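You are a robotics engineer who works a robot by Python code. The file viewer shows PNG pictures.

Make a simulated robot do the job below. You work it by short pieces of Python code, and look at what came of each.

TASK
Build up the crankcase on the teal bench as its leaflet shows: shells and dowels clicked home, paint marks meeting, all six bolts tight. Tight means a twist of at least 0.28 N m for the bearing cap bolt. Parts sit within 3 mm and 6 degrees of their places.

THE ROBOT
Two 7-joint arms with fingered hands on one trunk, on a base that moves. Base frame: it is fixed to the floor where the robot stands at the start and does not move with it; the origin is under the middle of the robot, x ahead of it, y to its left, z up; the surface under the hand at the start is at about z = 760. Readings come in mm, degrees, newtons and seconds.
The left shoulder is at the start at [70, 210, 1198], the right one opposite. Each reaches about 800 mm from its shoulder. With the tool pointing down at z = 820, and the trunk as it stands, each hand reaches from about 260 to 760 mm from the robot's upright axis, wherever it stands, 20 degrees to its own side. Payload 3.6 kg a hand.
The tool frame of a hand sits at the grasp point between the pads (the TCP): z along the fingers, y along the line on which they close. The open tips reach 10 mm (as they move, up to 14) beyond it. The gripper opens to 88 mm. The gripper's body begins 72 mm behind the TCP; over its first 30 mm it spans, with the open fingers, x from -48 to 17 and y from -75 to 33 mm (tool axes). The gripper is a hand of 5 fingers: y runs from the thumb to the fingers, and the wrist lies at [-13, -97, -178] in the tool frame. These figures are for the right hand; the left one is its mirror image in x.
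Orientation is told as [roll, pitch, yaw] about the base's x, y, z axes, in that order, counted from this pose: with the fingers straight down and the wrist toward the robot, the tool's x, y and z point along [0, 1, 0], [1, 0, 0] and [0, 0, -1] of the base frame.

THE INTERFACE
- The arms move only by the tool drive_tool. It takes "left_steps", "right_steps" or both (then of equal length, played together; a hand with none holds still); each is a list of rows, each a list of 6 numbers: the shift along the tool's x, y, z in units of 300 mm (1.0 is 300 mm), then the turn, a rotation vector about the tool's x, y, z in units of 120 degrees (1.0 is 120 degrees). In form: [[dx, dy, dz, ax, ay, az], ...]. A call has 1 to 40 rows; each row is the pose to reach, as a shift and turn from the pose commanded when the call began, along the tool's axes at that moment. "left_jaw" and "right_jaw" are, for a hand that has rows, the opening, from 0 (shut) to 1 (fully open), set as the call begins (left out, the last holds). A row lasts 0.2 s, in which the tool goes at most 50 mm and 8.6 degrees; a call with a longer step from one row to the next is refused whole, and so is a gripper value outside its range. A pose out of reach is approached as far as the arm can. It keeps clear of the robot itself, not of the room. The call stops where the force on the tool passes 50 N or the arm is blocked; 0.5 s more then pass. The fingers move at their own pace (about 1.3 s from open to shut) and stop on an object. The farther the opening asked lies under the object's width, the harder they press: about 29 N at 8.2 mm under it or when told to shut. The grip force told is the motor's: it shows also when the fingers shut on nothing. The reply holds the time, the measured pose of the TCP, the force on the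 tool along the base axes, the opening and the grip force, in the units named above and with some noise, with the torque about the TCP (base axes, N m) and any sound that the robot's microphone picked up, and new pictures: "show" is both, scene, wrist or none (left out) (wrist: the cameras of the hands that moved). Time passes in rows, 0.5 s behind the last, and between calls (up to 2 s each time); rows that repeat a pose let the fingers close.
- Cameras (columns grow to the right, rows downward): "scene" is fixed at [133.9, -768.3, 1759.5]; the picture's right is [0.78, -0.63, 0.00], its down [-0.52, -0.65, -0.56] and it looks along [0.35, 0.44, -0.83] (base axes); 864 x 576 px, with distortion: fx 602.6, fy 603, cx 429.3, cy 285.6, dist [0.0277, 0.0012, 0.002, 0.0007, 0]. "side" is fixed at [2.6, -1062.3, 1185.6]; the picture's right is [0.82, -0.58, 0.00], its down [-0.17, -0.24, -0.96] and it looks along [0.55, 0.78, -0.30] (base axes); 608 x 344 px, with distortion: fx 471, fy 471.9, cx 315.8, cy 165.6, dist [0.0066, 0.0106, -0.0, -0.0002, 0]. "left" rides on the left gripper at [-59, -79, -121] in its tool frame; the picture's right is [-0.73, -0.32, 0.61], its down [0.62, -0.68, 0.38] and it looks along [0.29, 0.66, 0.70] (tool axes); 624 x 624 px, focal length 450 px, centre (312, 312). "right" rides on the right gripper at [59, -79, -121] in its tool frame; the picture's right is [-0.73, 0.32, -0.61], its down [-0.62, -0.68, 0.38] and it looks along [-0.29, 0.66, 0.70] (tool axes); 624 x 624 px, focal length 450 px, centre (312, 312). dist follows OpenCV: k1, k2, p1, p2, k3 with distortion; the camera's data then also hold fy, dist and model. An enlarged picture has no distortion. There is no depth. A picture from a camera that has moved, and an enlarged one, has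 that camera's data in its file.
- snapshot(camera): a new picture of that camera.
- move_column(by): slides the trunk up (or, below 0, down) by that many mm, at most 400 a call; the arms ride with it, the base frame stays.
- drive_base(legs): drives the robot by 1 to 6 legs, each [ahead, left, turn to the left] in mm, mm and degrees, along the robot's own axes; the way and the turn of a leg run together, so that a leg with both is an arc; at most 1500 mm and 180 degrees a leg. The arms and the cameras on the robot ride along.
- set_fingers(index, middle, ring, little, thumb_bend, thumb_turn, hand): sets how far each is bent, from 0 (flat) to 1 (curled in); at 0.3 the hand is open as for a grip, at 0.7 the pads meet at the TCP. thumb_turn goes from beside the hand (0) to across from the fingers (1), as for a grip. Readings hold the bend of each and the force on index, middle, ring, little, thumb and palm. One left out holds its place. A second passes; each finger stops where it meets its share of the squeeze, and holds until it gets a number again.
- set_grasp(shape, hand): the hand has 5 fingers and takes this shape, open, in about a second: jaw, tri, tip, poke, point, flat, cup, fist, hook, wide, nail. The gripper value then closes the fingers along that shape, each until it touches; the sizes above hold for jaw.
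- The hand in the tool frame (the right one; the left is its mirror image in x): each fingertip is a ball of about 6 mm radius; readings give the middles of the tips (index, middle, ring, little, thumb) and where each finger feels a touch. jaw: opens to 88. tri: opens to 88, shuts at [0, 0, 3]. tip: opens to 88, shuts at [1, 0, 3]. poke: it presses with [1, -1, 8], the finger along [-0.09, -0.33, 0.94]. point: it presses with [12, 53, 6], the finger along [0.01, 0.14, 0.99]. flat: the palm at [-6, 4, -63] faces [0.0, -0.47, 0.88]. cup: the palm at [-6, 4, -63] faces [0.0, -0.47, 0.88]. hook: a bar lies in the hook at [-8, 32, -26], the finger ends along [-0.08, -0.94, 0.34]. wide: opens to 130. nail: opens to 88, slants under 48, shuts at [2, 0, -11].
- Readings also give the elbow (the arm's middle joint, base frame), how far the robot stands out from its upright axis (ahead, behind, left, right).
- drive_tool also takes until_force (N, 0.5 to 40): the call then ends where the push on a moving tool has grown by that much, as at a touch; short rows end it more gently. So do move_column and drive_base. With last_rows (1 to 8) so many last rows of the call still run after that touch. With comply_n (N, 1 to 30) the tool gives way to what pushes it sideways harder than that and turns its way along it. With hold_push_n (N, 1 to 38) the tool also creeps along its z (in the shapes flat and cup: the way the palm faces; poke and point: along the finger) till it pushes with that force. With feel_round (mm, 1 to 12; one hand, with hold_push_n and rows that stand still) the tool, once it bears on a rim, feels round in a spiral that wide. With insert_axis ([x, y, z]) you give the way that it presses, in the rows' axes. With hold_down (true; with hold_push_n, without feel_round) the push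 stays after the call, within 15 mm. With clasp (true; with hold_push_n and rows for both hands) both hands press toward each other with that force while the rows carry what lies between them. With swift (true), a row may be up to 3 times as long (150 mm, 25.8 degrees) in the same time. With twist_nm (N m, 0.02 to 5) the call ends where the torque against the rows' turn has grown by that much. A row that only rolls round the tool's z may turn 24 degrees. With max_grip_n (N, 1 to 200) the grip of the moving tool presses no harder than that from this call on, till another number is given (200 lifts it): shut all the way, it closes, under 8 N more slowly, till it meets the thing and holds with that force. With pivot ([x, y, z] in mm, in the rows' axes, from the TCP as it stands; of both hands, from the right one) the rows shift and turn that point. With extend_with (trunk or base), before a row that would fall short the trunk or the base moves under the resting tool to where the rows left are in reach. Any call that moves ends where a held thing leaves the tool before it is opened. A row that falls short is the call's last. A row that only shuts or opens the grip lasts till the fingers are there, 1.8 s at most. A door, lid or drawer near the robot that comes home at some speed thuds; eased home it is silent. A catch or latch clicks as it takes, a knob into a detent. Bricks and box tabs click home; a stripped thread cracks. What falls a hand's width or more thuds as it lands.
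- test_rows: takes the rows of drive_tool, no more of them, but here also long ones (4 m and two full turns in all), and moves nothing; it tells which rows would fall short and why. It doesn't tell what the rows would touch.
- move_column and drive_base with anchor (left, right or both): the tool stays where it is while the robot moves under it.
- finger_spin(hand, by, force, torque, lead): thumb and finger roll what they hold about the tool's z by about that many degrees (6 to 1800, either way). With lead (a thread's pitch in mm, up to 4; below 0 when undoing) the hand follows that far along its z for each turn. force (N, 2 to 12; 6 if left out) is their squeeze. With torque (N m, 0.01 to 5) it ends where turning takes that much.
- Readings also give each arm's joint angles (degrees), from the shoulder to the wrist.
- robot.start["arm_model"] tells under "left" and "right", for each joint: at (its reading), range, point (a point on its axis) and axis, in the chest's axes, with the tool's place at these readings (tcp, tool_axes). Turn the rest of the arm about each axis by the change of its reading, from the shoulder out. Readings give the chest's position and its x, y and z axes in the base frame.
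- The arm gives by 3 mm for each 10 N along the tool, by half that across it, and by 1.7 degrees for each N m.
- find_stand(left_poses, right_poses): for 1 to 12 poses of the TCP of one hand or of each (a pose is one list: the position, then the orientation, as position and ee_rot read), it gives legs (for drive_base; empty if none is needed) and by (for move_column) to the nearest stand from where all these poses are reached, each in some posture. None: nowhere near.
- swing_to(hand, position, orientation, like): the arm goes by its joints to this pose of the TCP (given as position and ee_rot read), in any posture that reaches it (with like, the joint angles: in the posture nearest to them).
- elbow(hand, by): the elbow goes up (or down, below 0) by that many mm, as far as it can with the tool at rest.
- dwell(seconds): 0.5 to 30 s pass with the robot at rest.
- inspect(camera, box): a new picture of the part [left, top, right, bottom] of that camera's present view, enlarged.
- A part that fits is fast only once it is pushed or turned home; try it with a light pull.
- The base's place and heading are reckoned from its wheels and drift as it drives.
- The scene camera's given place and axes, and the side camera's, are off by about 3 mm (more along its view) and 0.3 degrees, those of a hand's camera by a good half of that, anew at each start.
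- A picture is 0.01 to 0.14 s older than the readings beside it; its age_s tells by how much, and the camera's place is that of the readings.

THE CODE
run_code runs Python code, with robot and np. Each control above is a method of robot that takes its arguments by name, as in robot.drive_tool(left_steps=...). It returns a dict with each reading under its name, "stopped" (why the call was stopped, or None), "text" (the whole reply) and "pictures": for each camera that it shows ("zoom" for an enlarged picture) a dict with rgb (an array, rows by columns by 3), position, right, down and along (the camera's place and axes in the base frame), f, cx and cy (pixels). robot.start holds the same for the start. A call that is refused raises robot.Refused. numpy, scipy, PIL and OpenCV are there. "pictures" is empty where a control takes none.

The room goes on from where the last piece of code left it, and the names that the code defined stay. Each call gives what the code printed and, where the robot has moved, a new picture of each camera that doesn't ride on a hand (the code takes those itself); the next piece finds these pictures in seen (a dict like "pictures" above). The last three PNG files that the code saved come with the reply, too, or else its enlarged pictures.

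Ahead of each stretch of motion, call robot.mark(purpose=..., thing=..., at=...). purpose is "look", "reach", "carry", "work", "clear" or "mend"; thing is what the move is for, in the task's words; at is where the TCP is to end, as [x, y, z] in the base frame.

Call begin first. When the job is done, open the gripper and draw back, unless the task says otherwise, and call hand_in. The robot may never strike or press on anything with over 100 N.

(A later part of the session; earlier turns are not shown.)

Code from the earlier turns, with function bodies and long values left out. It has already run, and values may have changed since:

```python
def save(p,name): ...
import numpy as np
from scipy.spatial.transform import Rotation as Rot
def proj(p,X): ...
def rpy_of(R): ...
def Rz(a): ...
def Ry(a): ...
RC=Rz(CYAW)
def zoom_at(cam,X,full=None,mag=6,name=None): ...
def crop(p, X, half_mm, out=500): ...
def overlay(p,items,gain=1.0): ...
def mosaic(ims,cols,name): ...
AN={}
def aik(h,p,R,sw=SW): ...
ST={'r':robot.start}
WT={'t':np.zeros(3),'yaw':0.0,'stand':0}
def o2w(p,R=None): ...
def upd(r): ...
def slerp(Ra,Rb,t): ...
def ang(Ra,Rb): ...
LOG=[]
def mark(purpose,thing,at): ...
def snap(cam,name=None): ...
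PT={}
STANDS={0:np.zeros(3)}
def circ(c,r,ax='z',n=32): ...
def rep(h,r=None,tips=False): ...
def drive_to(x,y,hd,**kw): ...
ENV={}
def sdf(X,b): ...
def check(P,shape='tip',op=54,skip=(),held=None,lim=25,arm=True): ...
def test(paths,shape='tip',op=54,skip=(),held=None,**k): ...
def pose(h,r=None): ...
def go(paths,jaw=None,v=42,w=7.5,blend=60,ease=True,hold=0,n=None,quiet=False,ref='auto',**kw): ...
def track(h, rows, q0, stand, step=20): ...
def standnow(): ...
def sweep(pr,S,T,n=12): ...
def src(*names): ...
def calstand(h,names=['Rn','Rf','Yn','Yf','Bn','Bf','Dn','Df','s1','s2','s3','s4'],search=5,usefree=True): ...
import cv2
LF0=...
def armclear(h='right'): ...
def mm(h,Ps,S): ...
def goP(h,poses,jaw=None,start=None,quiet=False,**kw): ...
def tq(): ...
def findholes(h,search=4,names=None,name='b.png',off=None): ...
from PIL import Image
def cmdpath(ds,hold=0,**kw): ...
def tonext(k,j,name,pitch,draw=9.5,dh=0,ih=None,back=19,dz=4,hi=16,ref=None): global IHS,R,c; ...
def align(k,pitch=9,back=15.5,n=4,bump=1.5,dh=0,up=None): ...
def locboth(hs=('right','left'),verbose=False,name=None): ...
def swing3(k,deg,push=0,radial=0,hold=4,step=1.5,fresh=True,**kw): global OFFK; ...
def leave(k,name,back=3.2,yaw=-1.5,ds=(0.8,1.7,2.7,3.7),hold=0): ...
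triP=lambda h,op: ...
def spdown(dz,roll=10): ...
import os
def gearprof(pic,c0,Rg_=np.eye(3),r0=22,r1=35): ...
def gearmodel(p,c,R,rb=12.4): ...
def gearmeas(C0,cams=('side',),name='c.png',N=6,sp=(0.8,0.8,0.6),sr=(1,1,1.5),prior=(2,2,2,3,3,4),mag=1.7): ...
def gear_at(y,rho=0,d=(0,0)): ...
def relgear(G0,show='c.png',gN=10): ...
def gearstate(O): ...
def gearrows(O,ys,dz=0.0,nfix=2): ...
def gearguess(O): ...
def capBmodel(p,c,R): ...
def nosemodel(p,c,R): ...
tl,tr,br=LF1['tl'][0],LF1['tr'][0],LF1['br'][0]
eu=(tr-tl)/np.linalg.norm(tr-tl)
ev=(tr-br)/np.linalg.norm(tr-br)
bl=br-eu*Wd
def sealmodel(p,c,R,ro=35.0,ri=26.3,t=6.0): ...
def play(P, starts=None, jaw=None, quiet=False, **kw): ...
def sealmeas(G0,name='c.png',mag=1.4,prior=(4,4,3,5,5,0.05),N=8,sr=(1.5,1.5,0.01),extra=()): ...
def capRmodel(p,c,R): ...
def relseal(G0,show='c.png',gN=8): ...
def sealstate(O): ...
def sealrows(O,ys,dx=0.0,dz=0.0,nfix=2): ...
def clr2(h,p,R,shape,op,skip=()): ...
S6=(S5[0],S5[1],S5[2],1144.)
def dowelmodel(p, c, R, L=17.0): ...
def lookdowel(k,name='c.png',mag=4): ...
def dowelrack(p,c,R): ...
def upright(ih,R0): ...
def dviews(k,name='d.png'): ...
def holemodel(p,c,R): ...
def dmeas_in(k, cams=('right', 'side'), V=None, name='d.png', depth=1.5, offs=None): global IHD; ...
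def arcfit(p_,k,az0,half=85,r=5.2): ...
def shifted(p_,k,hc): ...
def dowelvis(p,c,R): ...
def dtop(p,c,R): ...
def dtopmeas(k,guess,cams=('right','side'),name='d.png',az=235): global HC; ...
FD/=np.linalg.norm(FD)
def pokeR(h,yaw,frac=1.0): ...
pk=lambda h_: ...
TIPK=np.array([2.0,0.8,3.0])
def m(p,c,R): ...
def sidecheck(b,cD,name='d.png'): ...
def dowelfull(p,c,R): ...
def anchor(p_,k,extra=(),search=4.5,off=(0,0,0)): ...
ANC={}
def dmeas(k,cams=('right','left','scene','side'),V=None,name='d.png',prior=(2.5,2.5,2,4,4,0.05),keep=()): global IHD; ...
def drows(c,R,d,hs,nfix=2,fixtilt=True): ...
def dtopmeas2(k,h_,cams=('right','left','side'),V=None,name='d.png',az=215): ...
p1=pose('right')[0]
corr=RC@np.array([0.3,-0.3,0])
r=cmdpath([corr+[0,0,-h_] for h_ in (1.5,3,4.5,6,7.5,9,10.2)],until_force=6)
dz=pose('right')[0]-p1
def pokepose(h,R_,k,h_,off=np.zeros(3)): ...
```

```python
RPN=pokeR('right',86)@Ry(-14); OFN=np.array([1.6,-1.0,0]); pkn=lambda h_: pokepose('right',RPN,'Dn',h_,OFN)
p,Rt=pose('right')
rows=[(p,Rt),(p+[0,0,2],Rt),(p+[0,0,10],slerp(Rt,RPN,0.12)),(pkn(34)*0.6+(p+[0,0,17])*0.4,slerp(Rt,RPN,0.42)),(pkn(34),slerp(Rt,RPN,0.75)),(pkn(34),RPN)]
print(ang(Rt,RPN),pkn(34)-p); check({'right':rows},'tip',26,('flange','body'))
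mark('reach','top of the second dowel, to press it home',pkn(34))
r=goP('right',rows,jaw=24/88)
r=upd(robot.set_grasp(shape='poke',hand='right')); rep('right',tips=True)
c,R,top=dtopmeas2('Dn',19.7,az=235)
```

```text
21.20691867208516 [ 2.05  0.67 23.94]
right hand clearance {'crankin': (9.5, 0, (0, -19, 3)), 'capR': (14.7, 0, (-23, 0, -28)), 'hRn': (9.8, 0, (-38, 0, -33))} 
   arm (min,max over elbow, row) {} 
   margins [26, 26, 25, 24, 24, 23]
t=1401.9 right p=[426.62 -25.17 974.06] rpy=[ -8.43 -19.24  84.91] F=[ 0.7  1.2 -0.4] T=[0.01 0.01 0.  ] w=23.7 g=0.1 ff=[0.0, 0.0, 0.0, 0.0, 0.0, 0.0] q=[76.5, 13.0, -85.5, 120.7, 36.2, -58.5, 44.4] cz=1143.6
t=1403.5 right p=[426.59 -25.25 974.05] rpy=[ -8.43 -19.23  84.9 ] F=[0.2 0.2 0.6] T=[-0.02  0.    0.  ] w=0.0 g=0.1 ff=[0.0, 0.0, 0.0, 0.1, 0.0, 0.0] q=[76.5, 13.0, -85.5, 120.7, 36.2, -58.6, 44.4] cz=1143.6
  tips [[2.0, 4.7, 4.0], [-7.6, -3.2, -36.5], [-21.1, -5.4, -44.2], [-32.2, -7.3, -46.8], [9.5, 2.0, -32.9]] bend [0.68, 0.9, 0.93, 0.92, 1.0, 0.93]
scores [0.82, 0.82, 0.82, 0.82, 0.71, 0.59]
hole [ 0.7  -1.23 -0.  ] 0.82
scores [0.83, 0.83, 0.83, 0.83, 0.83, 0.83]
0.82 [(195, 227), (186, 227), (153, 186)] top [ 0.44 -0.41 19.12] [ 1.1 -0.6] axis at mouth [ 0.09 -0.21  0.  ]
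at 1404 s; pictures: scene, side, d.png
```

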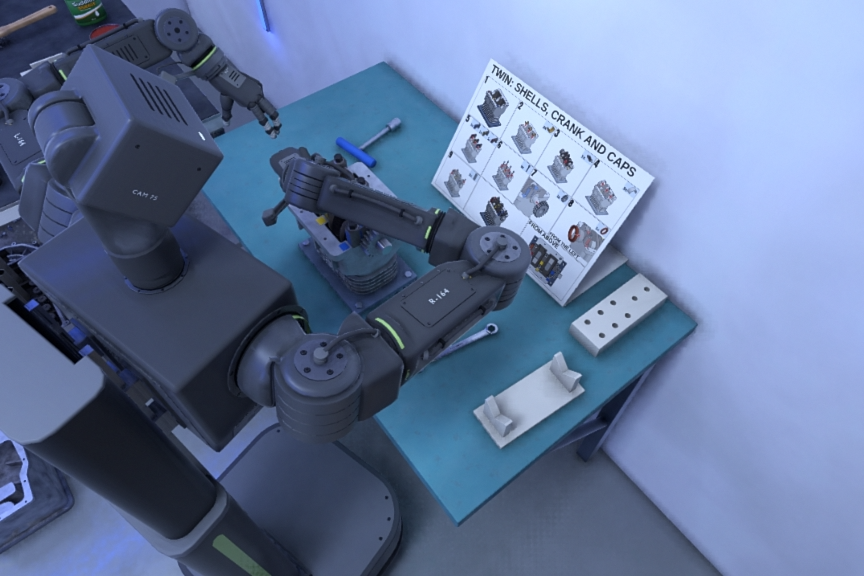

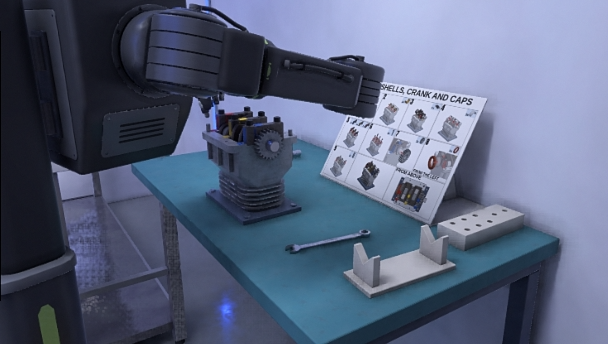

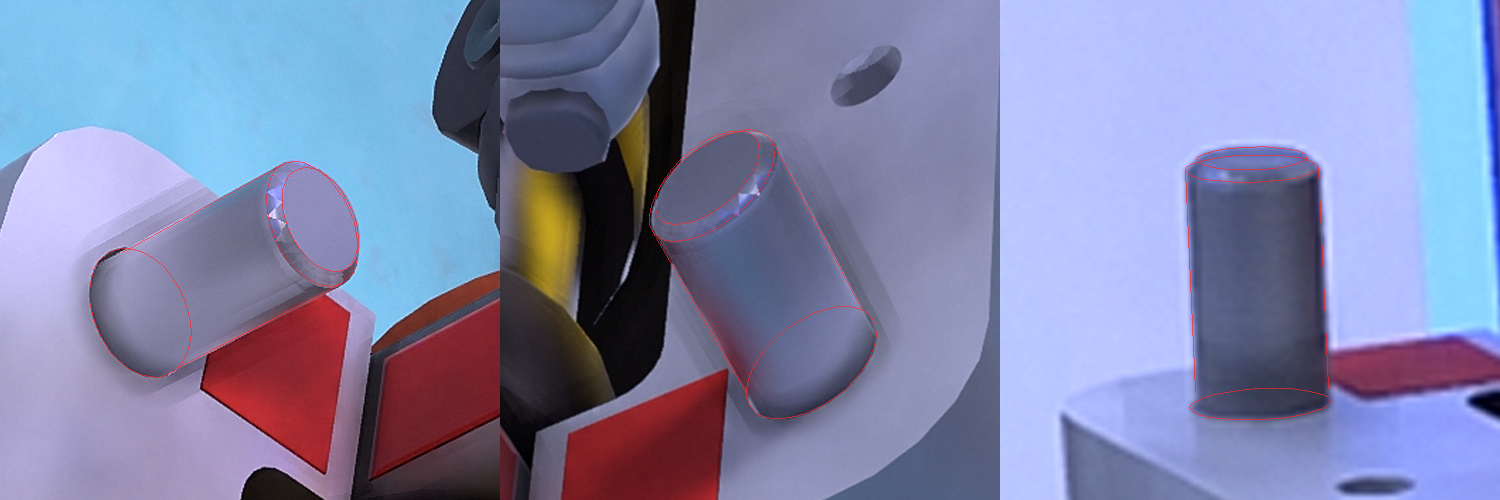

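```python
OFN=np.array([0.4,-1.1,0])
mark('work','press the second dowel home',pkn(13))
r=goP('right',[(pkn(h_),RPN) for h_ in (30,26,23.5,22.5)]); rep('right',tips=True)
V=dviews('Dn','_v.png'); os.remove('_v.png'); X=PT['Dn']+[0,0,24]; ims=[]
for cm in('right','left','side'):
    o=dict(V[cm]); o['position']=o['position']-ANC[cm]
    ims.append(overlay(crop(o,X,19,500),[([np.array([[0.4,-0.4,19],[0.4,-0.4,40]]),circ([0.4,-0.4,19.1],4.1)],PT['Dn'],np.eye(3))],1.6))
mosaic(ims,3,'d.png')
```

```text
t=1404.6 right p=[424.06 -24.73 963.84] rpy=[ -8.46 -19.26  84.91] F=[0.7 0.2 0.6] T=[0.03 0.01 0.04] w=0.0 g=0.0 ff=[0.0, 0.1, 0.1, 0.0, 0.1, 0.1] q=[75.2, 12.9, -86.3, 120.7, 34.3, -58.5, 44.7] cz=1143.6
t=1404.6 right p=[424.06 -24.73 963.84] rpy=[ -8.46 -19.26  84.91] F=[0.7 0.2 0.6] T=[0.03 0.01 0.04] w=0.0 g=0.0 ff=[0.0, 0.1, 0.1, 0.0, 0.1, 0.1] q=[75.2, 12.9, -86.3, 120.7, 34.3, -58.5, 44.7] cz=1143.6
  tips [[2.1, -1.9, 1.0], [-7.3, -3.3, -38.7], [-21.1, -6.8, -45.8], [-32.6, -6.6, -51.0], [4.8, -2.4, -33.7]] bend [0.71, 0.93, 0.95, 0.96, 1.0, 1.0]
at 1405 s; pictures: scene, side, d.png
```

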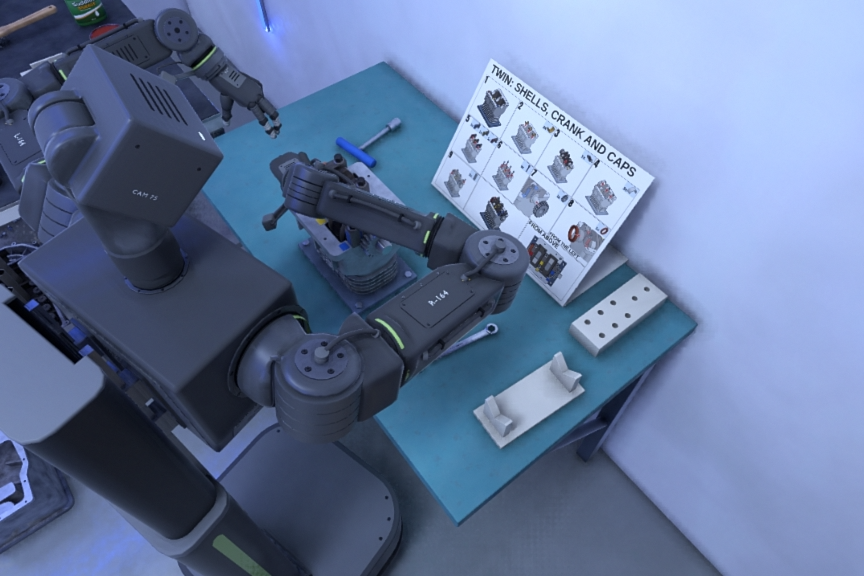

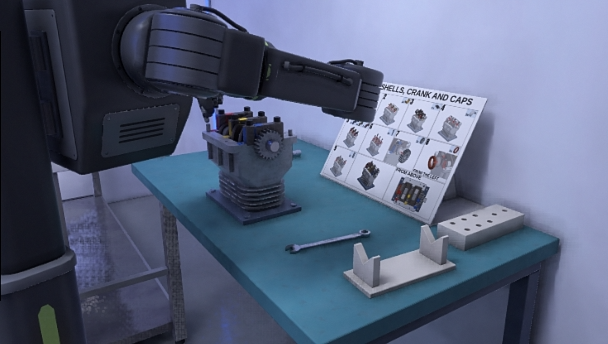

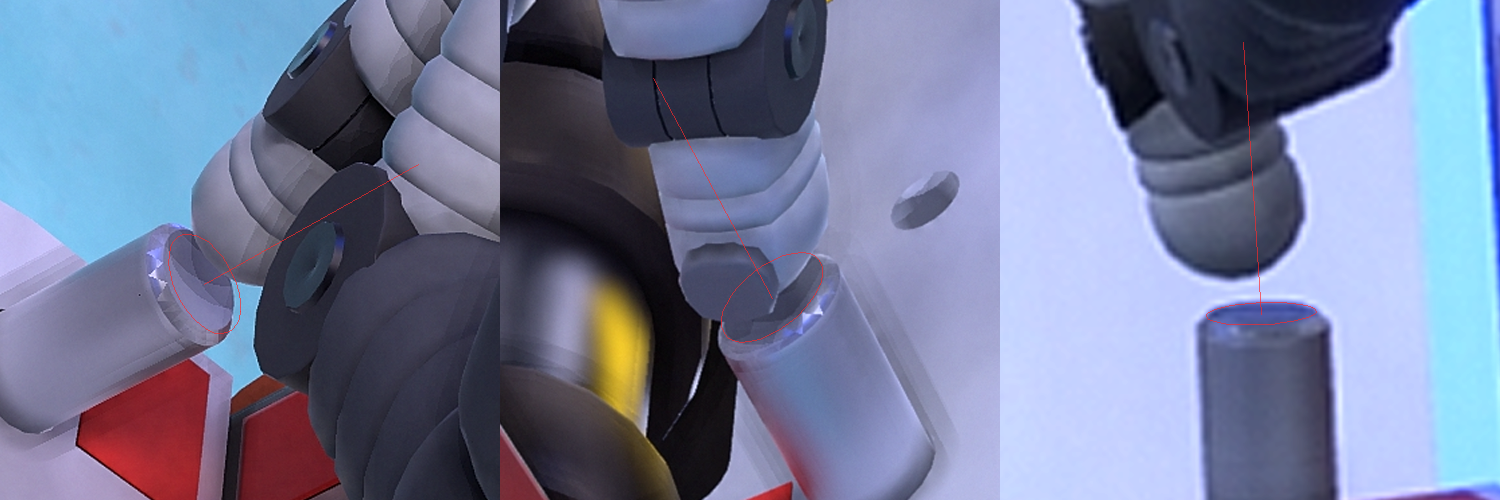

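```python
p1=pose('right')[0]; corr=np.array([1.3,-0.9,0])
r=cmdpath([corr+[0,0,-h_] for h_ in (1.2,3,4.5,6,7.5,9,10.5,12,13.5,14.5)],until_force=12); rep('right',tips=True); print('moved',pose('right')[0]-p1); print([l for l in r['text'].split('\n') if 'touch' in l])
V=dviews('Dn')
```

```text
t=1407.0 right p=[425.56 -24.98 954.11] rpy=[ -8.54 -19.64  84.96] F=[-0.7  0.9 11. ] T=[0.   0.04 0.01] w=0.0 g=0.0 ff=[11.9, 0.1, 0.0, 0.0, 0.0, 0.0] q=[73.6, 13.3, -87.1, 120.3, 32.4, -57.3, 44.4] cz=1145.8
  tips [[2.1, -1.9, 1.0], [-7.3, -3.3, -38.7], [-21.1, -6.8, -45.8], [-32.6, -6.6, -51.0], [4.8, -2.4, -33.7]] bend [0.71, 0.93, 0.95, 0.96, 1.0, 1.0]
   >> heard: snap
moved [ 1.5  -0.25 -9.74]
['right_touch: [[1.4, -0.8, 5.8], -, -, -, -]']
at 1407 s; pictures: scene, side, d.png
```

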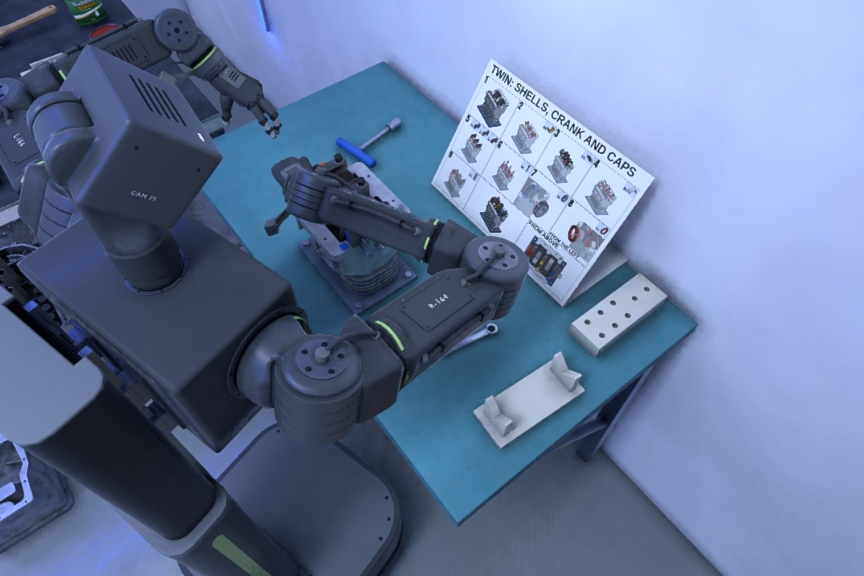

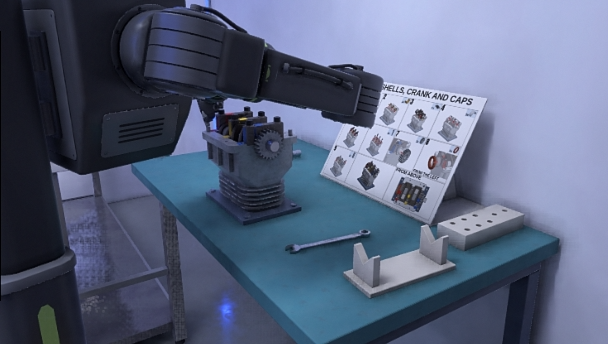

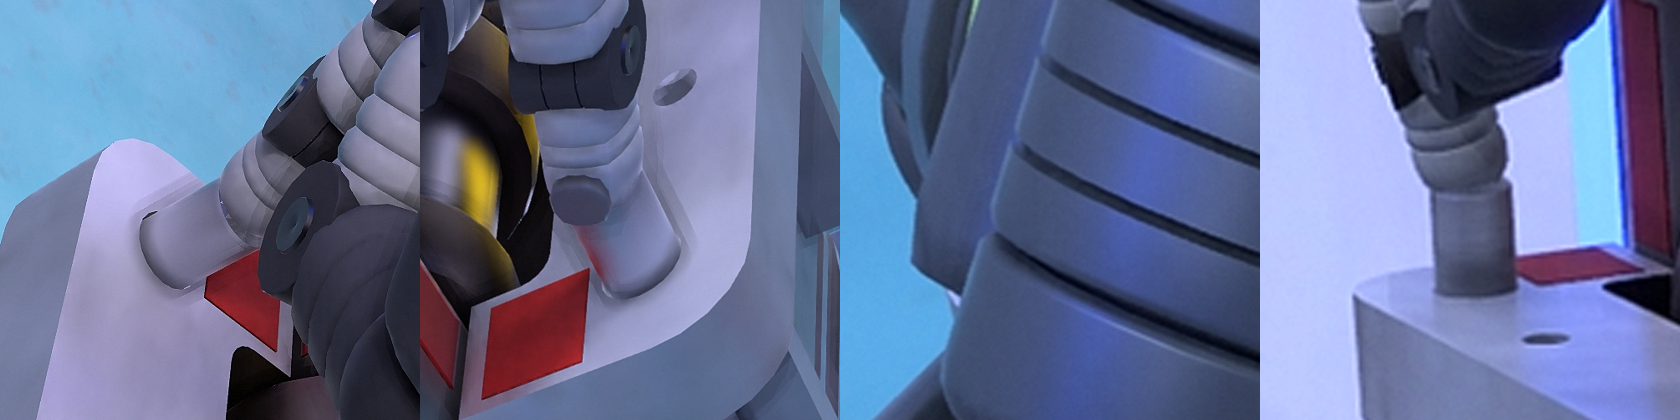

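```python
ENV.pop('bD2',None); ENV['dowN']=(PT['Dn']+[0,0,7],np.eye(3),np.array([5,5,7.]))
a=zoom_at('scene',np.array([840,-440,830.]),None,3.5); b=zoom_at('side',np.array([830,-440,850.]),None,3)
mosaic([np.clip(a['rgb']*1.3,0,255).astype(np.uint8),np.clip(cv2.resize(b['rgb'],(1018,576))*1.3,0,255).astype(np.uint8)],2,'d.png')
nb=np.cross(eu,ev); nb*=np.sign(nb[0]); print('eu',eu,'ev',ev,'back normal',nb, LF0)
def edgept(side,z):   # side: 'left' (+y) or 'right'
    o=bl if side=='left' else br; return o+ev*(z-o[2])/ev[2]
def hookR(h,down,yawin=0):
    zt=np.array([np.cos(np.radians(down)),0,-np.sin(np.radians(down))]); yt=np.array([0,1.,0])*(1 if h=='left' else -1)
    return Rz(yawin*(-1 if h=='left' else 1)-0.9)@np.c_[np.cross(yt,zt),yt,zt]
for h in('left','right'):
    for down in (15,29,45):
        o=[]
        for yi in (0,15,30,45):
            R_=hookR(h,down,yi); t=np.array([-8*(1 if h=='right' else -1),30,-20.]); p_=edgept(h,840)-R_@t
            o.append((yi,round(mm(h,[(p_,R_),(p_+[-55,0,0],R_)],S6))))
        print(h,down,o)
```

```text
eu [-0.02 -1.   -0.  ] ev [ 0.48 -0.01  0.88] back normal [ 0.88 -0.01 -0.48] {'tl': (array([ 848.89,  -13.76, 1025.57]), [0.4, 0.4]), 'tr': (array([ 843.9 , -431.39, 1023.81]), [0.4, 0.4]), 'br': (array([ 695.35, -427.58,  759.8 ]), 0), 'bl': (array([702.76,  -5.69, 759.8 ]), 0), 'foot': (array([ 885.97, -432.19,  759.8 ]), 0)}
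left 15 [(0, 15), (15, 26), (30, 26), (45, 38)]
left 29 [(0, 14), (15, 26), (30, 35), (45, 43)]
left 45 [(0, -30), (15, 19), (30, 26), (45, 41)]
right 15 [(0, -7), (15, 6), (30, 24), (45, 26)]
right 29 [(0, -4), (15, 1), (30, 16), (45, 34)]
right 45 [(0, 2), (15, 4), (30, 7), (45, 17)]
at 1407 s; pictures: none, as the robot has not moved
```

```python
Image.open('d.png').resize((1527,432)).save('e.png'); save(a,'b.png')
f=snap('left'); print(proj(f,edgept('left',820))); save(f,'c.png')
```

```text
[[195.95 291.98]]
at 1407 s; pictures: e.png, b.png, c.png
```

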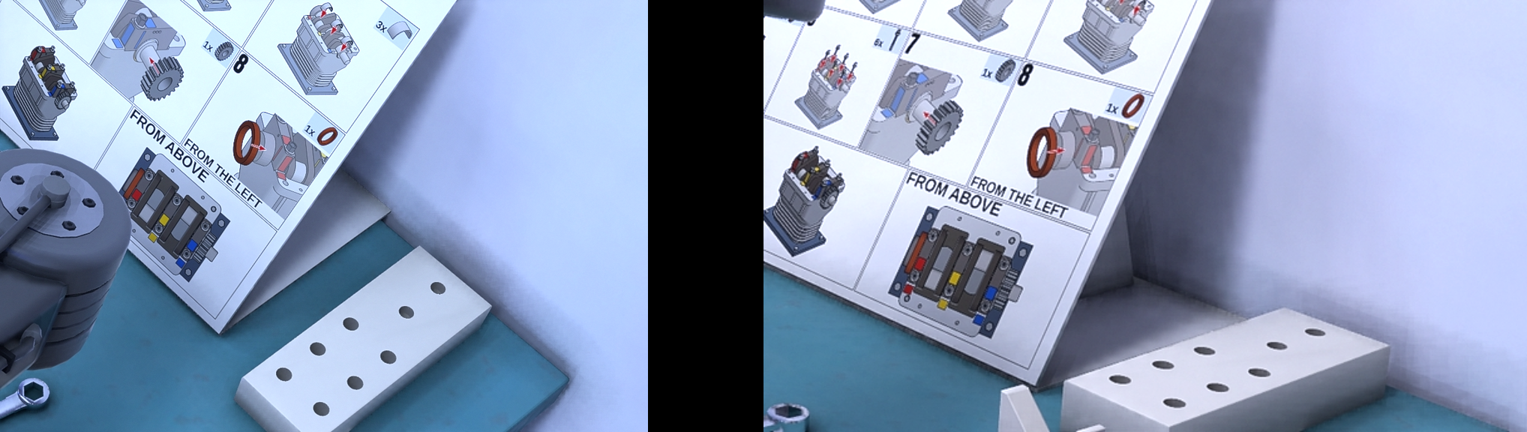

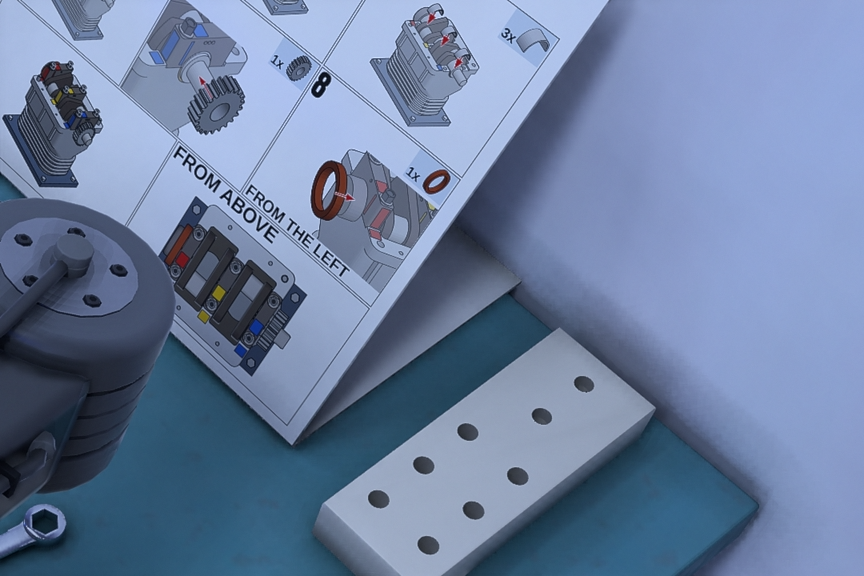

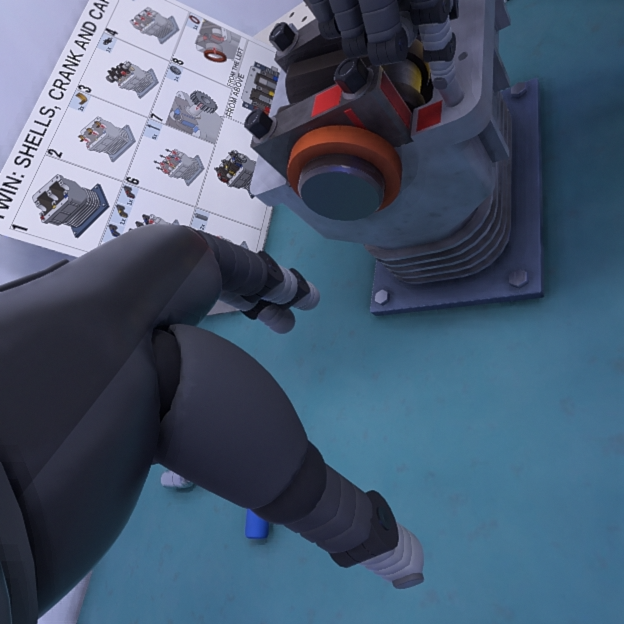

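```python
def sideR(h,phi,a):
    sg=1 if h=='left' else -1; zin=eu*sg   # inward along the board
    R0=np.c_[np.cross(nb,zin),nb,zin]
    # a: tilt the approach down along the slant; phi: swing the approach toward the back of the board
    z1=zin*np.cos(np.radians(a))-ev*np.sin(np.radians(a)); R1=np.c_[np.cross(nb,z1),nb,z1]
    Q=Rot.from_rotvec(np.cross(zin,nb)*np.radians(phi)).as_matrix(); return Q@R1
def sidepose(h,phi,a,z,ins=12,dy=3):
    R_=sideR(h,phi,a); sg=1 if h=='left' else -1
    return edgept(h,z)+eu*sg*ins+nb*dy,R_
for h in('left','right'):
    for a_ in (0,15,30):
        for phi in (0,15,25,35):
            p_,R_=sidepose(h,phi,a_,838)
            print(h,a_,phi,[round(mm(h,[(p_+[dx,0,0],R_)],S6)) for dx in(0,-55)],clr2(h,p_,R_,'tri',36,('leaflet',))[0],clr2(h,p_,R_,'tri',36)[0])
```

```text
left 0 0 [-30, -30] (23.9, 'bench', (35, 18, -68)) (6.7, 'leaflet', (23, 0, -28))
left 0 15 [-30, 32] (29.0, 'bench', (38, 27, -33)) (5.9, 'leaflet', (23, 0, -28))
left 0 25 [-30, 49] (32.3, 'bench', (38, 27, -33)) (5.9, 'leaflet', (23, 0, -28))
left 0 35 [39, 56] (35.2, 'flange', (13, -97, -178)) (5.8, 'leaflet', (0, -24, 3))
left 15 0 [-30, -30] (33.0, 'bench', (38, 27, -33)) (11.7, 'leaflet', (23, 0, -28))
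left 15 15 [-30, 29] (38.7, 'bench', (38, 27, -33)) (10.4, 'leaflet', (0, -24, 3))
left 15 25 [-30, 50] (42.8, 'bench', (38, 27, -33)) (8.5, 'leaflet', (0, -24, 3))
left 15 35 [33, 54] (46.9, 'bench', (38, 27, -33)) (5.9, 'leaflet', (0, -24, 3))
left 30 0 [-30, -30] (43.3, 'bench', (38, 27, -33)) (12.0, 'leaflet', (0, -24, 3))
left 30 15 [-30, 20] (49.7, 'bench', (38, 27, -33)) (10.5, 'leaflet', (0, -24, 3))
left 30 25 [-30, 44] (53.8, 'bench', (7, 24, 3)) (8.6, 'leaflet', (0, -24, 3))
left 30 35 [-30, 46] (54.9, 'bench', (7, 24, 3)) (6.1, 'leaflet', (0, -24, 3))
right 0 0 [33, 39] (-10.5, 'rack', (-35, 18, -68)) (-10.5, 'rack', (-35, 18, -68))
right 0 15 [57, 56] (-1.7, 'rack', (-35, 18, -68)) (-1.7, 'rack', (-35, 18, -68))
right 0 25 [62, 48] (4.2, 'rack', (-35, 18, -68)) (4.2, 'rack', (-35, 18, -68))
right 0 35 [51, 42] (6.3, 'rack', (-38, 27, -33)) (5.8, 'leaflet', (0, -24, 3))
right 15 0 [33, 40] (5.3, 'rack', (-38, 27, -33)) (5.3, 'rack', (-38, 27, -33))
right 15 15 [55, 56] (5.6, 'rack', (-38, 27, -33)) (5.6, 'rack', (-38, 27, -33))
right 15 25 [63, 48] (8.8, 'rack', (-38, 27, -33)) (8.5, 'leaflet', (0, -24, 3))
right 15 35 [46, 41] (12.8, 'rack', (-38, 27, -33)) (5.9, 'leaflet', (0, -24, 3))
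right 30 0 [33, 40] (9.8, 'rack', (-38, 27, -33)) (9.8, 'rack', (-38, 27, -33))
right 30 15 [51, 56] (15.3, 'rack', (-38, 27, -33)) (10.5, 'leaflet', (0, -24, 3))
right 30 25 [52, 50] (19.9, 'rack', (-38, 27, -33)) (8.6, 'leaflet', (0, -24, 3))
right 30 35 [47, 41] (24.5, 'rack', (-38, 27, -33)) (6.1, 'leaflet', (0, -24, 3))
at 1407 s; pictures: none, as the robot has not moved
```

```python
HK={'left':sidepose('left',38,10,843,ins=24,dy=2),'right':sidepose('right',25,22,843,ins=22,dy=2)}
inw={'left':eu,'right':-eu}
PRE={h:(HK[h][0]-inw[h]*75+np.array([-22,0,18]),HK[h][1]) for h in HK}
for h in HK:
    print(h,HK[h][0],rpy_of(HK[h][1]),[round(mm(h,[(HK[h][0]+[dx,0,0],HK[h][1])],S6)) for dx in(8,0,-62)],clr2(h,*HK[h],'jaw',36),clr2(h,*HK[h],'jaw',36,('leaflet',)),'| pre',round(mm(h,[PRE[h]],S6)),clr2(h,*PRE[h],'jaw',88), '| end',clr2(h,HK[h][0]+[-62,0,0],HK[h][1],'jaw',36,('leaflet',)))
p,Rt=pose('right'); pl,Rl=pose('left')
pathR=[(p+[-3,0,55],Rt),(np.array([560,-170,1050.]),slerp(Rt,PRE['right'][1],0.25)),(np.array([690,-450,980.]),slerp(Rt,PRE['right'][1],0.7)),(PRE['right'][0]+[-12,-8,30],PRE['right'][1]),PRE['right']]
pathL=[(np.array([620,120,940.]),slerp(Rl,PRE['left'][1],0.55)),PRE['left']]
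P=test({'right':pathR,'left':pathL},shape={'right':'poke','left':'tri'},op={'right':0,'left':86},skip=('dowN',))
for h in P:
    v,Q=track(h,P[h],ST['r'][h+'_joint angles'],S6); print(h,round(v,1),None if Q is None else Q[-1].round())
```

```text
left [801.38 -43.79 841.99] [-61.16  22.3   40.85] [37, 41, 56] [(1.6, 'leaflet', (36, 24, -14)), (30.6, 'flange', (13, -97, -178))] [(30.6, 'flange', (13, -97, -178)), (44.4, 'bench', (36, 24, -14))] | pre 47 [(44.7, 'twrench', (36, 50, -14)), (52.6, 'bench', (36, 50, -14))] | end [(-4.1, 'flange', (13, -97, -178)), (4.5, 'body', (13, -97, -178))]
right [ 795.8  -415.19  842.07] [ 54.99  26.01 -28.92] [57, 57, 46] [(7.7, 'leaflet', (-36, 24, -14)), (25.5, 'rack', (-36, 22, -31))] [(25.5, 'rack', (-36, 22, -31)), (46.6, 'bench', (-36, 24, -14))] | pre 59 [(18.9, 'rack', (-36, 50, -14)), (53.1, 'bench', (-36, 50, -14))] | end [(25.0, 'rack', (-36, 22, -31)), (46.6, 'bench', (-36, 24, -14))]
22 rows: ['every row is in reach']
right hand clearance {'crankin': (14.4, 0, (1, 0, 3)), 'capR': (16.0, 0, (1, 0, 3)), 'hRn': (16.4, 0, (-23, 9, -28))} 
   arm (min,max over elbow, row) {} 
   margins [23, 21, 18, 16, 16, 16, 16, 16, 16, 17, 19, 21, 25, 29, 33, 36, 40, 44, 48, 52, 57, 59]
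left hand clearance {} 
   arm (min,max over elbow, row) {'flange': (-17, 105, 19), 'kflange': (-26, 67, 21), 'body': (-1, 100, 20), 'seal': (-28, 72, 21), 'crankin': (-14, 102, 21), 'sh': (-8, 90, 21), 'capR': (-21, 80, 21), 'hRn': (-18, 88, 21), 'dowN': (-24, 127, 20), 'hRf': (11, 80, 21)} 
   margins [30, 31, 29, 26, 26, 28, 29, 29, 31, 33, 34, 36, 39, 41, 43, 46, 49, 52, 54, 50, 47, 45]
right 15.2 [ 19.  48.  -9.  85.  65. -54.  72.]
left 7.0 [ 48.   7.  -6.  49.  43. -53.  48.]
at 1407 s; pictures: scene, side
```

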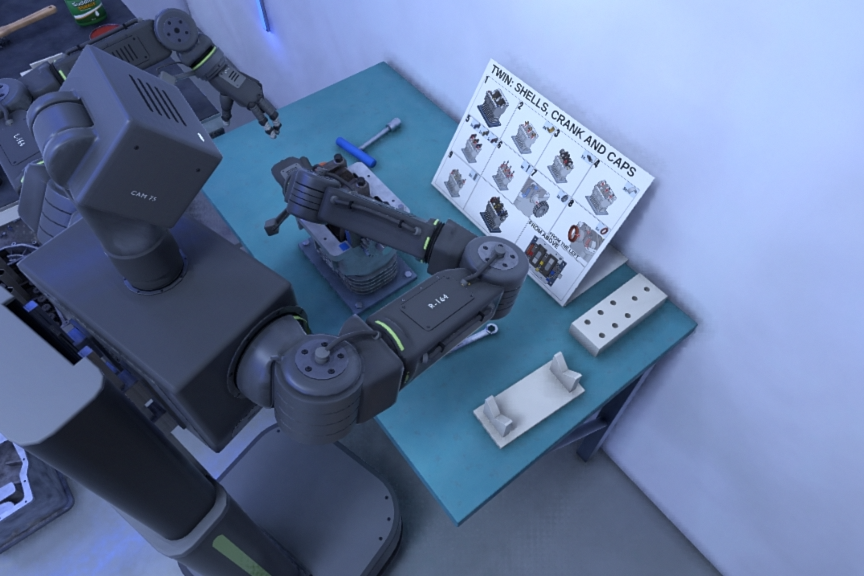

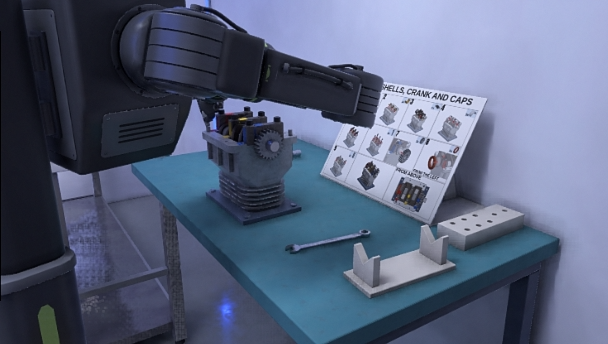

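```python
print(np.round(STANDS,1)); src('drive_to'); print([k for k in ENV]); print(ENV['bench'],ENV['sidetable'])
def armclr(h,p,R,S):
    Rh=Rz(S[2]); pc=np.array([S[0],S[1],S[3]]); r_=aik(h,Rh.T@(p-pc),Rh.T@R)
    if r_ is None: return None
    Q,mg,El,d=r_; m=mg.max(0); ok=m>max(0,m.max()*0.3)
    if not ok.any(): return None
    E=pc+El[ok]@Rh.T; Wp=p+R@AN[h]['wt']; Y=E[:,None,:]+(Wp-E)[:,None,:]*np.linspace(0,1,7)[None,:,None]
    D=np.min([(sdf(Y,b)-np.array([65,55,48,48,48,48,56])).min(1) for b in ENV.values()],0); return round(D.min()),round(D.max())
for S in [(165,-270,14.6,1145),(190,-262,14.6,1145),(150,-240,5,1145),(170,-220,0,1145),(190,-140,0,1145)]:
    print(S)
    for phi,a_ in ((10,25),(18,25),(18,35),(25,35)):
        p_,R_=sidepose('left',phi,a_,843,ins=22,dy=2)
        print('   L',phi,a_,[round(mm('left',[(p_+[dx,0,0],R_)],S)) for dx in(8,-62)],armclr('left',p_,R_,S),armclr('left',p_+[-62,0,0],R_,S))
    for phi,a_ in ((10,25),(20,25)):
        p_,R_=sidepose('right',phi,a_,843,ins=22,dy=2)
        print('   R',phi,a_,[round(mm('right',[(p_+[dx,0,0],R_)],S)) for dx in(8,-62)],armclr('right',p_,R_,S),armclr('right',p_+[-62,0,0],R_,S))
```

```text
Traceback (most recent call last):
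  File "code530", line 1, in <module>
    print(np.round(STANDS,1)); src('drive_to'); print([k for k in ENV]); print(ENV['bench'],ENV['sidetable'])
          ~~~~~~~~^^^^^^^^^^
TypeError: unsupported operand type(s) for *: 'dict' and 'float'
at 1407 s; pictures: none, as the robot has not moved
```

```python
print({k:np.round(v,1).tolist() for k,v in STANDS.items()}); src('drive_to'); print(ENV['bench'],ENV['sidetable'])
def armclr(h,p,R,S):
    Rh=Rz(S[2]); pc=np.array([S[0],S[1],S[3]]); r_=aik(h,Rh.T@(p-pc),Rh.T@R)
    if r_ is None: return None
    Q,mg,El,d=r_; m=mg.max(0); ok=m>max(0,m.max()*0.3)
    if not ok.any(): return None
    E=pc+El[ok]@Rh.T; Wp=p+R@AN[h]['wt']; Y=E[:,None,:]+(Wp-E)[:,None,:]*np.linspace(0,1,7)[None,:,None]
    D=np.min([(sdf(Y,b)-np.array([65,55,48,48,48,48,56])).min(1) for b in ENV.values()],0); return round(D.min()),round(D.max())
for S in [(165,-270,14.6,1145),(190,-262,14.6,1145),(150,-240,5,1145),(170,-220,0,1145),(190,-140,0,1145)]:
    print(S)
    for phi,a_ in ((10,25),(18,25),(18,35),(25,35)):
        p_,R_=sidepose('left',phi,a_,843,ins=22,dy=2)
        print('   L',phi,a_,[round(mm('left',[(p_+[dx,0,0],R_)],S)) for dx in(8,-62)],armclr('left',p_,R_,S),armclr('left',p_+[-62,0,0],R_,S))
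    for phi,a_ in ((10,25),(20,25)):
        p_,R_=sidepose('right',phi,a_,843,ins=22,dy=2)
        print('   R',phi,a_,[round(mm('right',[(p_+[dx,0,0],R_)],S)) for dx in(8,-62)],armclr('right',p_,R_,S),armclr('right',p_+[-62,0,0],R_,S))
```

```text
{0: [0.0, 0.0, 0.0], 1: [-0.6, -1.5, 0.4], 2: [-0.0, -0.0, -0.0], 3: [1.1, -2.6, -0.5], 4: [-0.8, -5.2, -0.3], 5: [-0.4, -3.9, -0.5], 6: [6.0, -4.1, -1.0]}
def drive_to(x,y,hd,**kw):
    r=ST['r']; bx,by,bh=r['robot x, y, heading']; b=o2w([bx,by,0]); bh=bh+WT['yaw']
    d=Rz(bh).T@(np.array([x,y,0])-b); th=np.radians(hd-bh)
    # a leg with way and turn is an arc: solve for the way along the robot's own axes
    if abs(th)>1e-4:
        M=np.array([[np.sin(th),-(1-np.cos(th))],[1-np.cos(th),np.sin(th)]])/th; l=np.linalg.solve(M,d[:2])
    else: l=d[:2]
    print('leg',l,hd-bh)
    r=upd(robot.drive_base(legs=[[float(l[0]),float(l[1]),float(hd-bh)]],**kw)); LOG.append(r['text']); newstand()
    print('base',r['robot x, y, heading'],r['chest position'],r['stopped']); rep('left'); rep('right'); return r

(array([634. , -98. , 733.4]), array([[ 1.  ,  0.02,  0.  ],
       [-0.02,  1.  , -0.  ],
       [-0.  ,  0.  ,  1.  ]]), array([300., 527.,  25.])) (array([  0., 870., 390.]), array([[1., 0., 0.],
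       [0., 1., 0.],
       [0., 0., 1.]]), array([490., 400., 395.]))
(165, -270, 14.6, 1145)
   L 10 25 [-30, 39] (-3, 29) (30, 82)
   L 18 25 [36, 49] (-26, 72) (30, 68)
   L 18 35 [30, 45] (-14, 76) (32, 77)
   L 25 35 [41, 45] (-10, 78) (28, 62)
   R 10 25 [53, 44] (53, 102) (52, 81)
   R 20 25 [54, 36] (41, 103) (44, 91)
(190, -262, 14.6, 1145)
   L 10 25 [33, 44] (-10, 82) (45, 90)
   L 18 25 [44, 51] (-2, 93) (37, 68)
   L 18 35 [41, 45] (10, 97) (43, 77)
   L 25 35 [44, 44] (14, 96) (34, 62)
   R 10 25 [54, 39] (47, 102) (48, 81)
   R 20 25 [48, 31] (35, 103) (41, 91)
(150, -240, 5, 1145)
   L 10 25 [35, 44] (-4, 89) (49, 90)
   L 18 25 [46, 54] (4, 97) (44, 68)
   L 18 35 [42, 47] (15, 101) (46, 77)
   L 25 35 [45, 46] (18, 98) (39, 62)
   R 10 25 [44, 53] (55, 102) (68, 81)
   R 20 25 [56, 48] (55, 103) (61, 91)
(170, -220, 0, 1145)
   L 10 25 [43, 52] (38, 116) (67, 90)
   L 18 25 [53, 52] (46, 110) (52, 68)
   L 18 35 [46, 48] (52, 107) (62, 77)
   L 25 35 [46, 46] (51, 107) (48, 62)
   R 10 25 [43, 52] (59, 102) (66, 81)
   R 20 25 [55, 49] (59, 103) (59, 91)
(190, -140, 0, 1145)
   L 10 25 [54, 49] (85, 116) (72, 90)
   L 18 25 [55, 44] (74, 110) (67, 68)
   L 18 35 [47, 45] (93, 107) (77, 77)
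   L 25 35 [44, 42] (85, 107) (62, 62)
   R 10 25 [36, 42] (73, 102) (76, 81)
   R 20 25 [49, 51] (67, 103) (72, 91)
at 1407 s; pictures: none, as the robot has not moved
```

```python
seenS=[]
for i,t in enumerate(LOG):
    l=[x for x in t.split('\n') if x.startswith('robot x')]; cz=[x for x in t.split('\n') if x.startswith('chest position')]
    if l:
        v=np.array(eval(l[0].split(':')[1])); z_=eval(cz[0].split(':')[1])[2]
        if not seenS or np.abs(v-seenS[-1][0]).max()>8 or abs(z_-seenS[-1][1])>40: seenS.append((v,z_,i))
for s_ in seenS: print(s_)
print(WT); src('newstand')
s=snap('side','c.png')
```

```text
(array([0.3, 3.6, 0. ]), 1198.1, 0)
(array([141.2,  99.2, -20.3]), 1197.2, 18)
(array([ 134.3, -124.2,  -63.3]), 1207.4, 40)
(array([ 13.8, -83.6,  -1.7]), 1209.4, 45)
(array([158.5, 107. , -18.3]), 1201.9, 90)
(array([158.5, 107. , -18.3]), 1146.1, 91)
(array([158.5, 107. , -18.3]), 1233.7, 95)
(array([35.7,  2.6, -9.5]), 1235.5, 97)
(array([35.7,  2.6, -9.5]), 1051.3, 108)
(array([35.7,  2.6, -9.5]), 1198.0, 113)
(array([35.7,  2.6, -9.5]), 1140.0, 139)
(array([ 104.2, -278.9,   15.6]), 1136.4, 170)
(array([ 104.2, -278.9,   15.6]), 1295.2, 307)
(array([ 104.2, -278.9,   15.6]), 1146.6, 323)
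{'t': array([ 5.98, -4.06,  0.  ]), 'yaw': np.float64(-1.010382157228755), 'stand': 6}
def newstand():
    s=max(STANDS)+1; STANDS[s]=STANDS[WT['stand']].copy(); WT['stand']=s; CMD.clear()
at 1407 s; pictures: c.png
```

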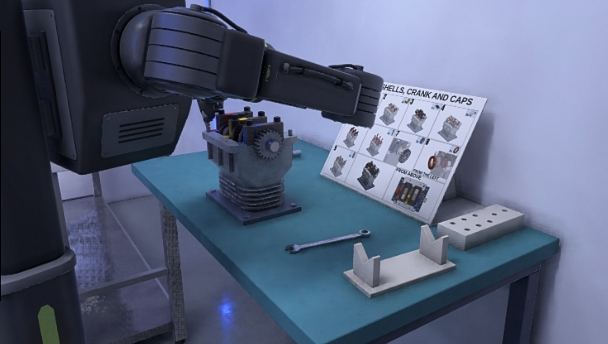

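```python
S7=(160.,-212.,0.,1145.)
p,Rt=pose('right'); up=(p+[-3,-8,78],Rt)
for h,pr_,shape,op in(('right',up,'poke',0),('left',pose('left'),'tri',86)):
    sw=sweep(pr_,S6,S7); print(h,sw[-1][0],min(clr2(h,q_[0],q_[1],shape,op)[0] for q_ in sw))
El=o2w(np.array(ST['r']['right_elbow'])); print(El,sweep((El+[0,0,40],np.eye(3)),S6,S7)[-1][0])
mark('clear','second dowel',up[0])
r=go({'right':[(p+[-2,0,30],Rt),up]},ref='cmd')
c,R,top=dtopmeas2('Dn',13.7,cams=('right','side'),az=235); print(armclear('right'),armclear('left'))
```

```text
right [ 530.53  -48.18 1032.11] (42.0, 'hRn', (1, 0, 3))
left [596.55 124.23 980.87] (79.3, 'kflange', (-7, 49, 3))
[ 519.17 -439.97 1061.4 ] [ 521.51 -466.39 1101.4 ]
t=1408.4 right p=[ 423.21  -32.35 1031.66] rpy=[ -8.44 -19.56  84.93] F=[-0.1  0.9  0.3] T=[ 0.01  0.02 -0.02] w=0.0 g=0.1 ff=[0.1, 0.0, 0.0, 0.0, 0.0, 0.1] q=[82.4, 13.2, -79.8, 123.1, 44.8, -62.5, 44.0] cz=1146.6
   err [ 0.64  0.63 -0.45] 0.13 meas-cmd [ 0.86  0.87 -0.61] 0.18 rows 4
scores [0.8, 0.71, 0.54, 0.53, 0.5, 0.48]
hole [ 1.2  -0.24  0.  ] 0.82
scores [0.78, 0.78, 0.78, 0.78, 0.78, 0.78]
0.77 [(161, 197), (135, 176)] top [ 0.01 -0.51 14.04] [-0.6 -2.2] axis at mouth [0.15 0.03 0.  ]
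[(141, 'hBn'), (151, 'capB'), (154, 'gear')] [(261, 'hRn'), (262, 'kflange'), (262, 'seal')]
at 1408 s; pictures: scene, side, d.png
```

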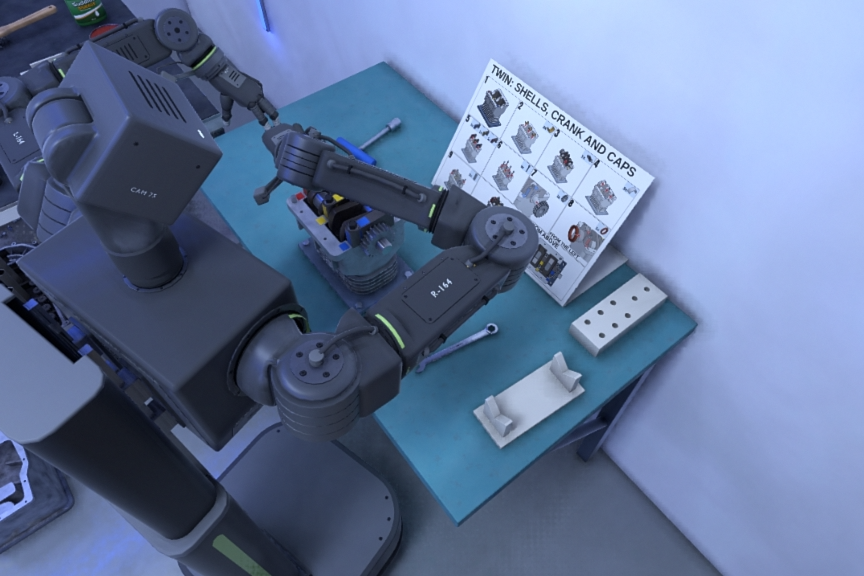

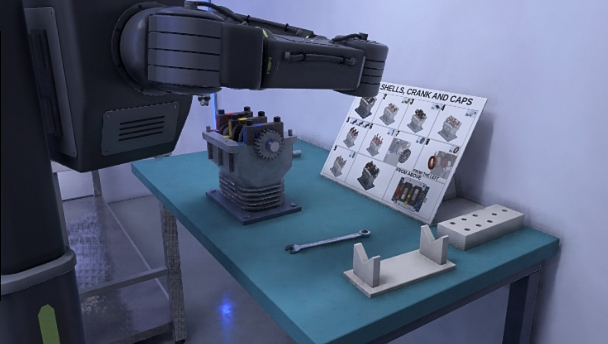

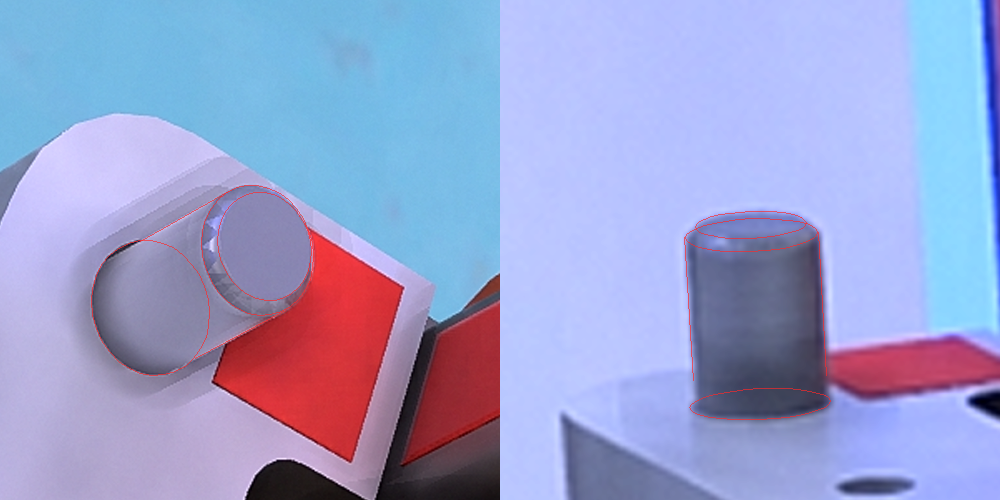

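```python
HK={'left':sidepose('left',16,28,843,ins=22,dy=2),'right':sidepose('right',16,28,843,ins=22,dy=2)}
mark('mend','leaflet, pushed back by the fallen cap',HK['right'][0])
r=drive_to(S7[0],S7[1],S7[2])
print(standnow()); H,ok=calstand('right',names=['s1','s2','s3','s4'],search=9) if False else (None,None)
H=findholes('right',search=9,names=['s1','s2','s3','s4'],name='c.png'); print({k:(round(v[2],1),(v[1]-PT[k]).round(1)) for k,v in H.items()})
H=findholes('left',search=9,names=['s1','s2','s3','s4'],name='b.png'); print({k:(round(v[2],1),(v[1]-PT[k]).round(1)) for k,v in H.items()})
```

```text
leg [63.72 65.38] -14.589617842771245
base [155.8, -207.6, 0.7] [158.1, -205.7, 1147.6] None
t=1410.4 left p=[599.26 120.64 981.25] rpy=[ -0.01   0.16 -69.8 ] F=[0.1 0.3 0.5] T=[-0.01  0.02  0.  ] w=86.2 g=0.1 ff=[0.0, 0.0, 0.1, 0.1, 0.1, 0.1] q=[49.1, 80.7, -42.3, 105.2, 113.5, -73.7, -49.8] cz=1147.6
t=1410.4 right p=[ 530.94  -50.83 1032.15] rpy=[ -8.64 -19.73  70.03] F=[-0.2 -0.2 -0.5] T=[0.01 0.   0.03] w=0.0 g=0.0 ff=[0.1, 0.0, 0.0, 0.0, 0.0, 0.0] q=[82.4, 13.3, -79.8, 123.3, 44.5, -62.6, 44.1] cz=1147.6
(np.float64(158.0925620589854), np.float64(-214.37071838982857), np.float64(-0.31038215722875506))
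{'s3': (np.float64(27.5), array([ 2.6, -2.6,  0. ]))}
{'s3': (np.float64(25.4), array([ 4. , -7.2,  0. ])), 's4': (np.float64(24.7), array([ 3.6, -8.5,  0. ]))}
at 1410 s; pictures: scene, side, c.png, b.png
```

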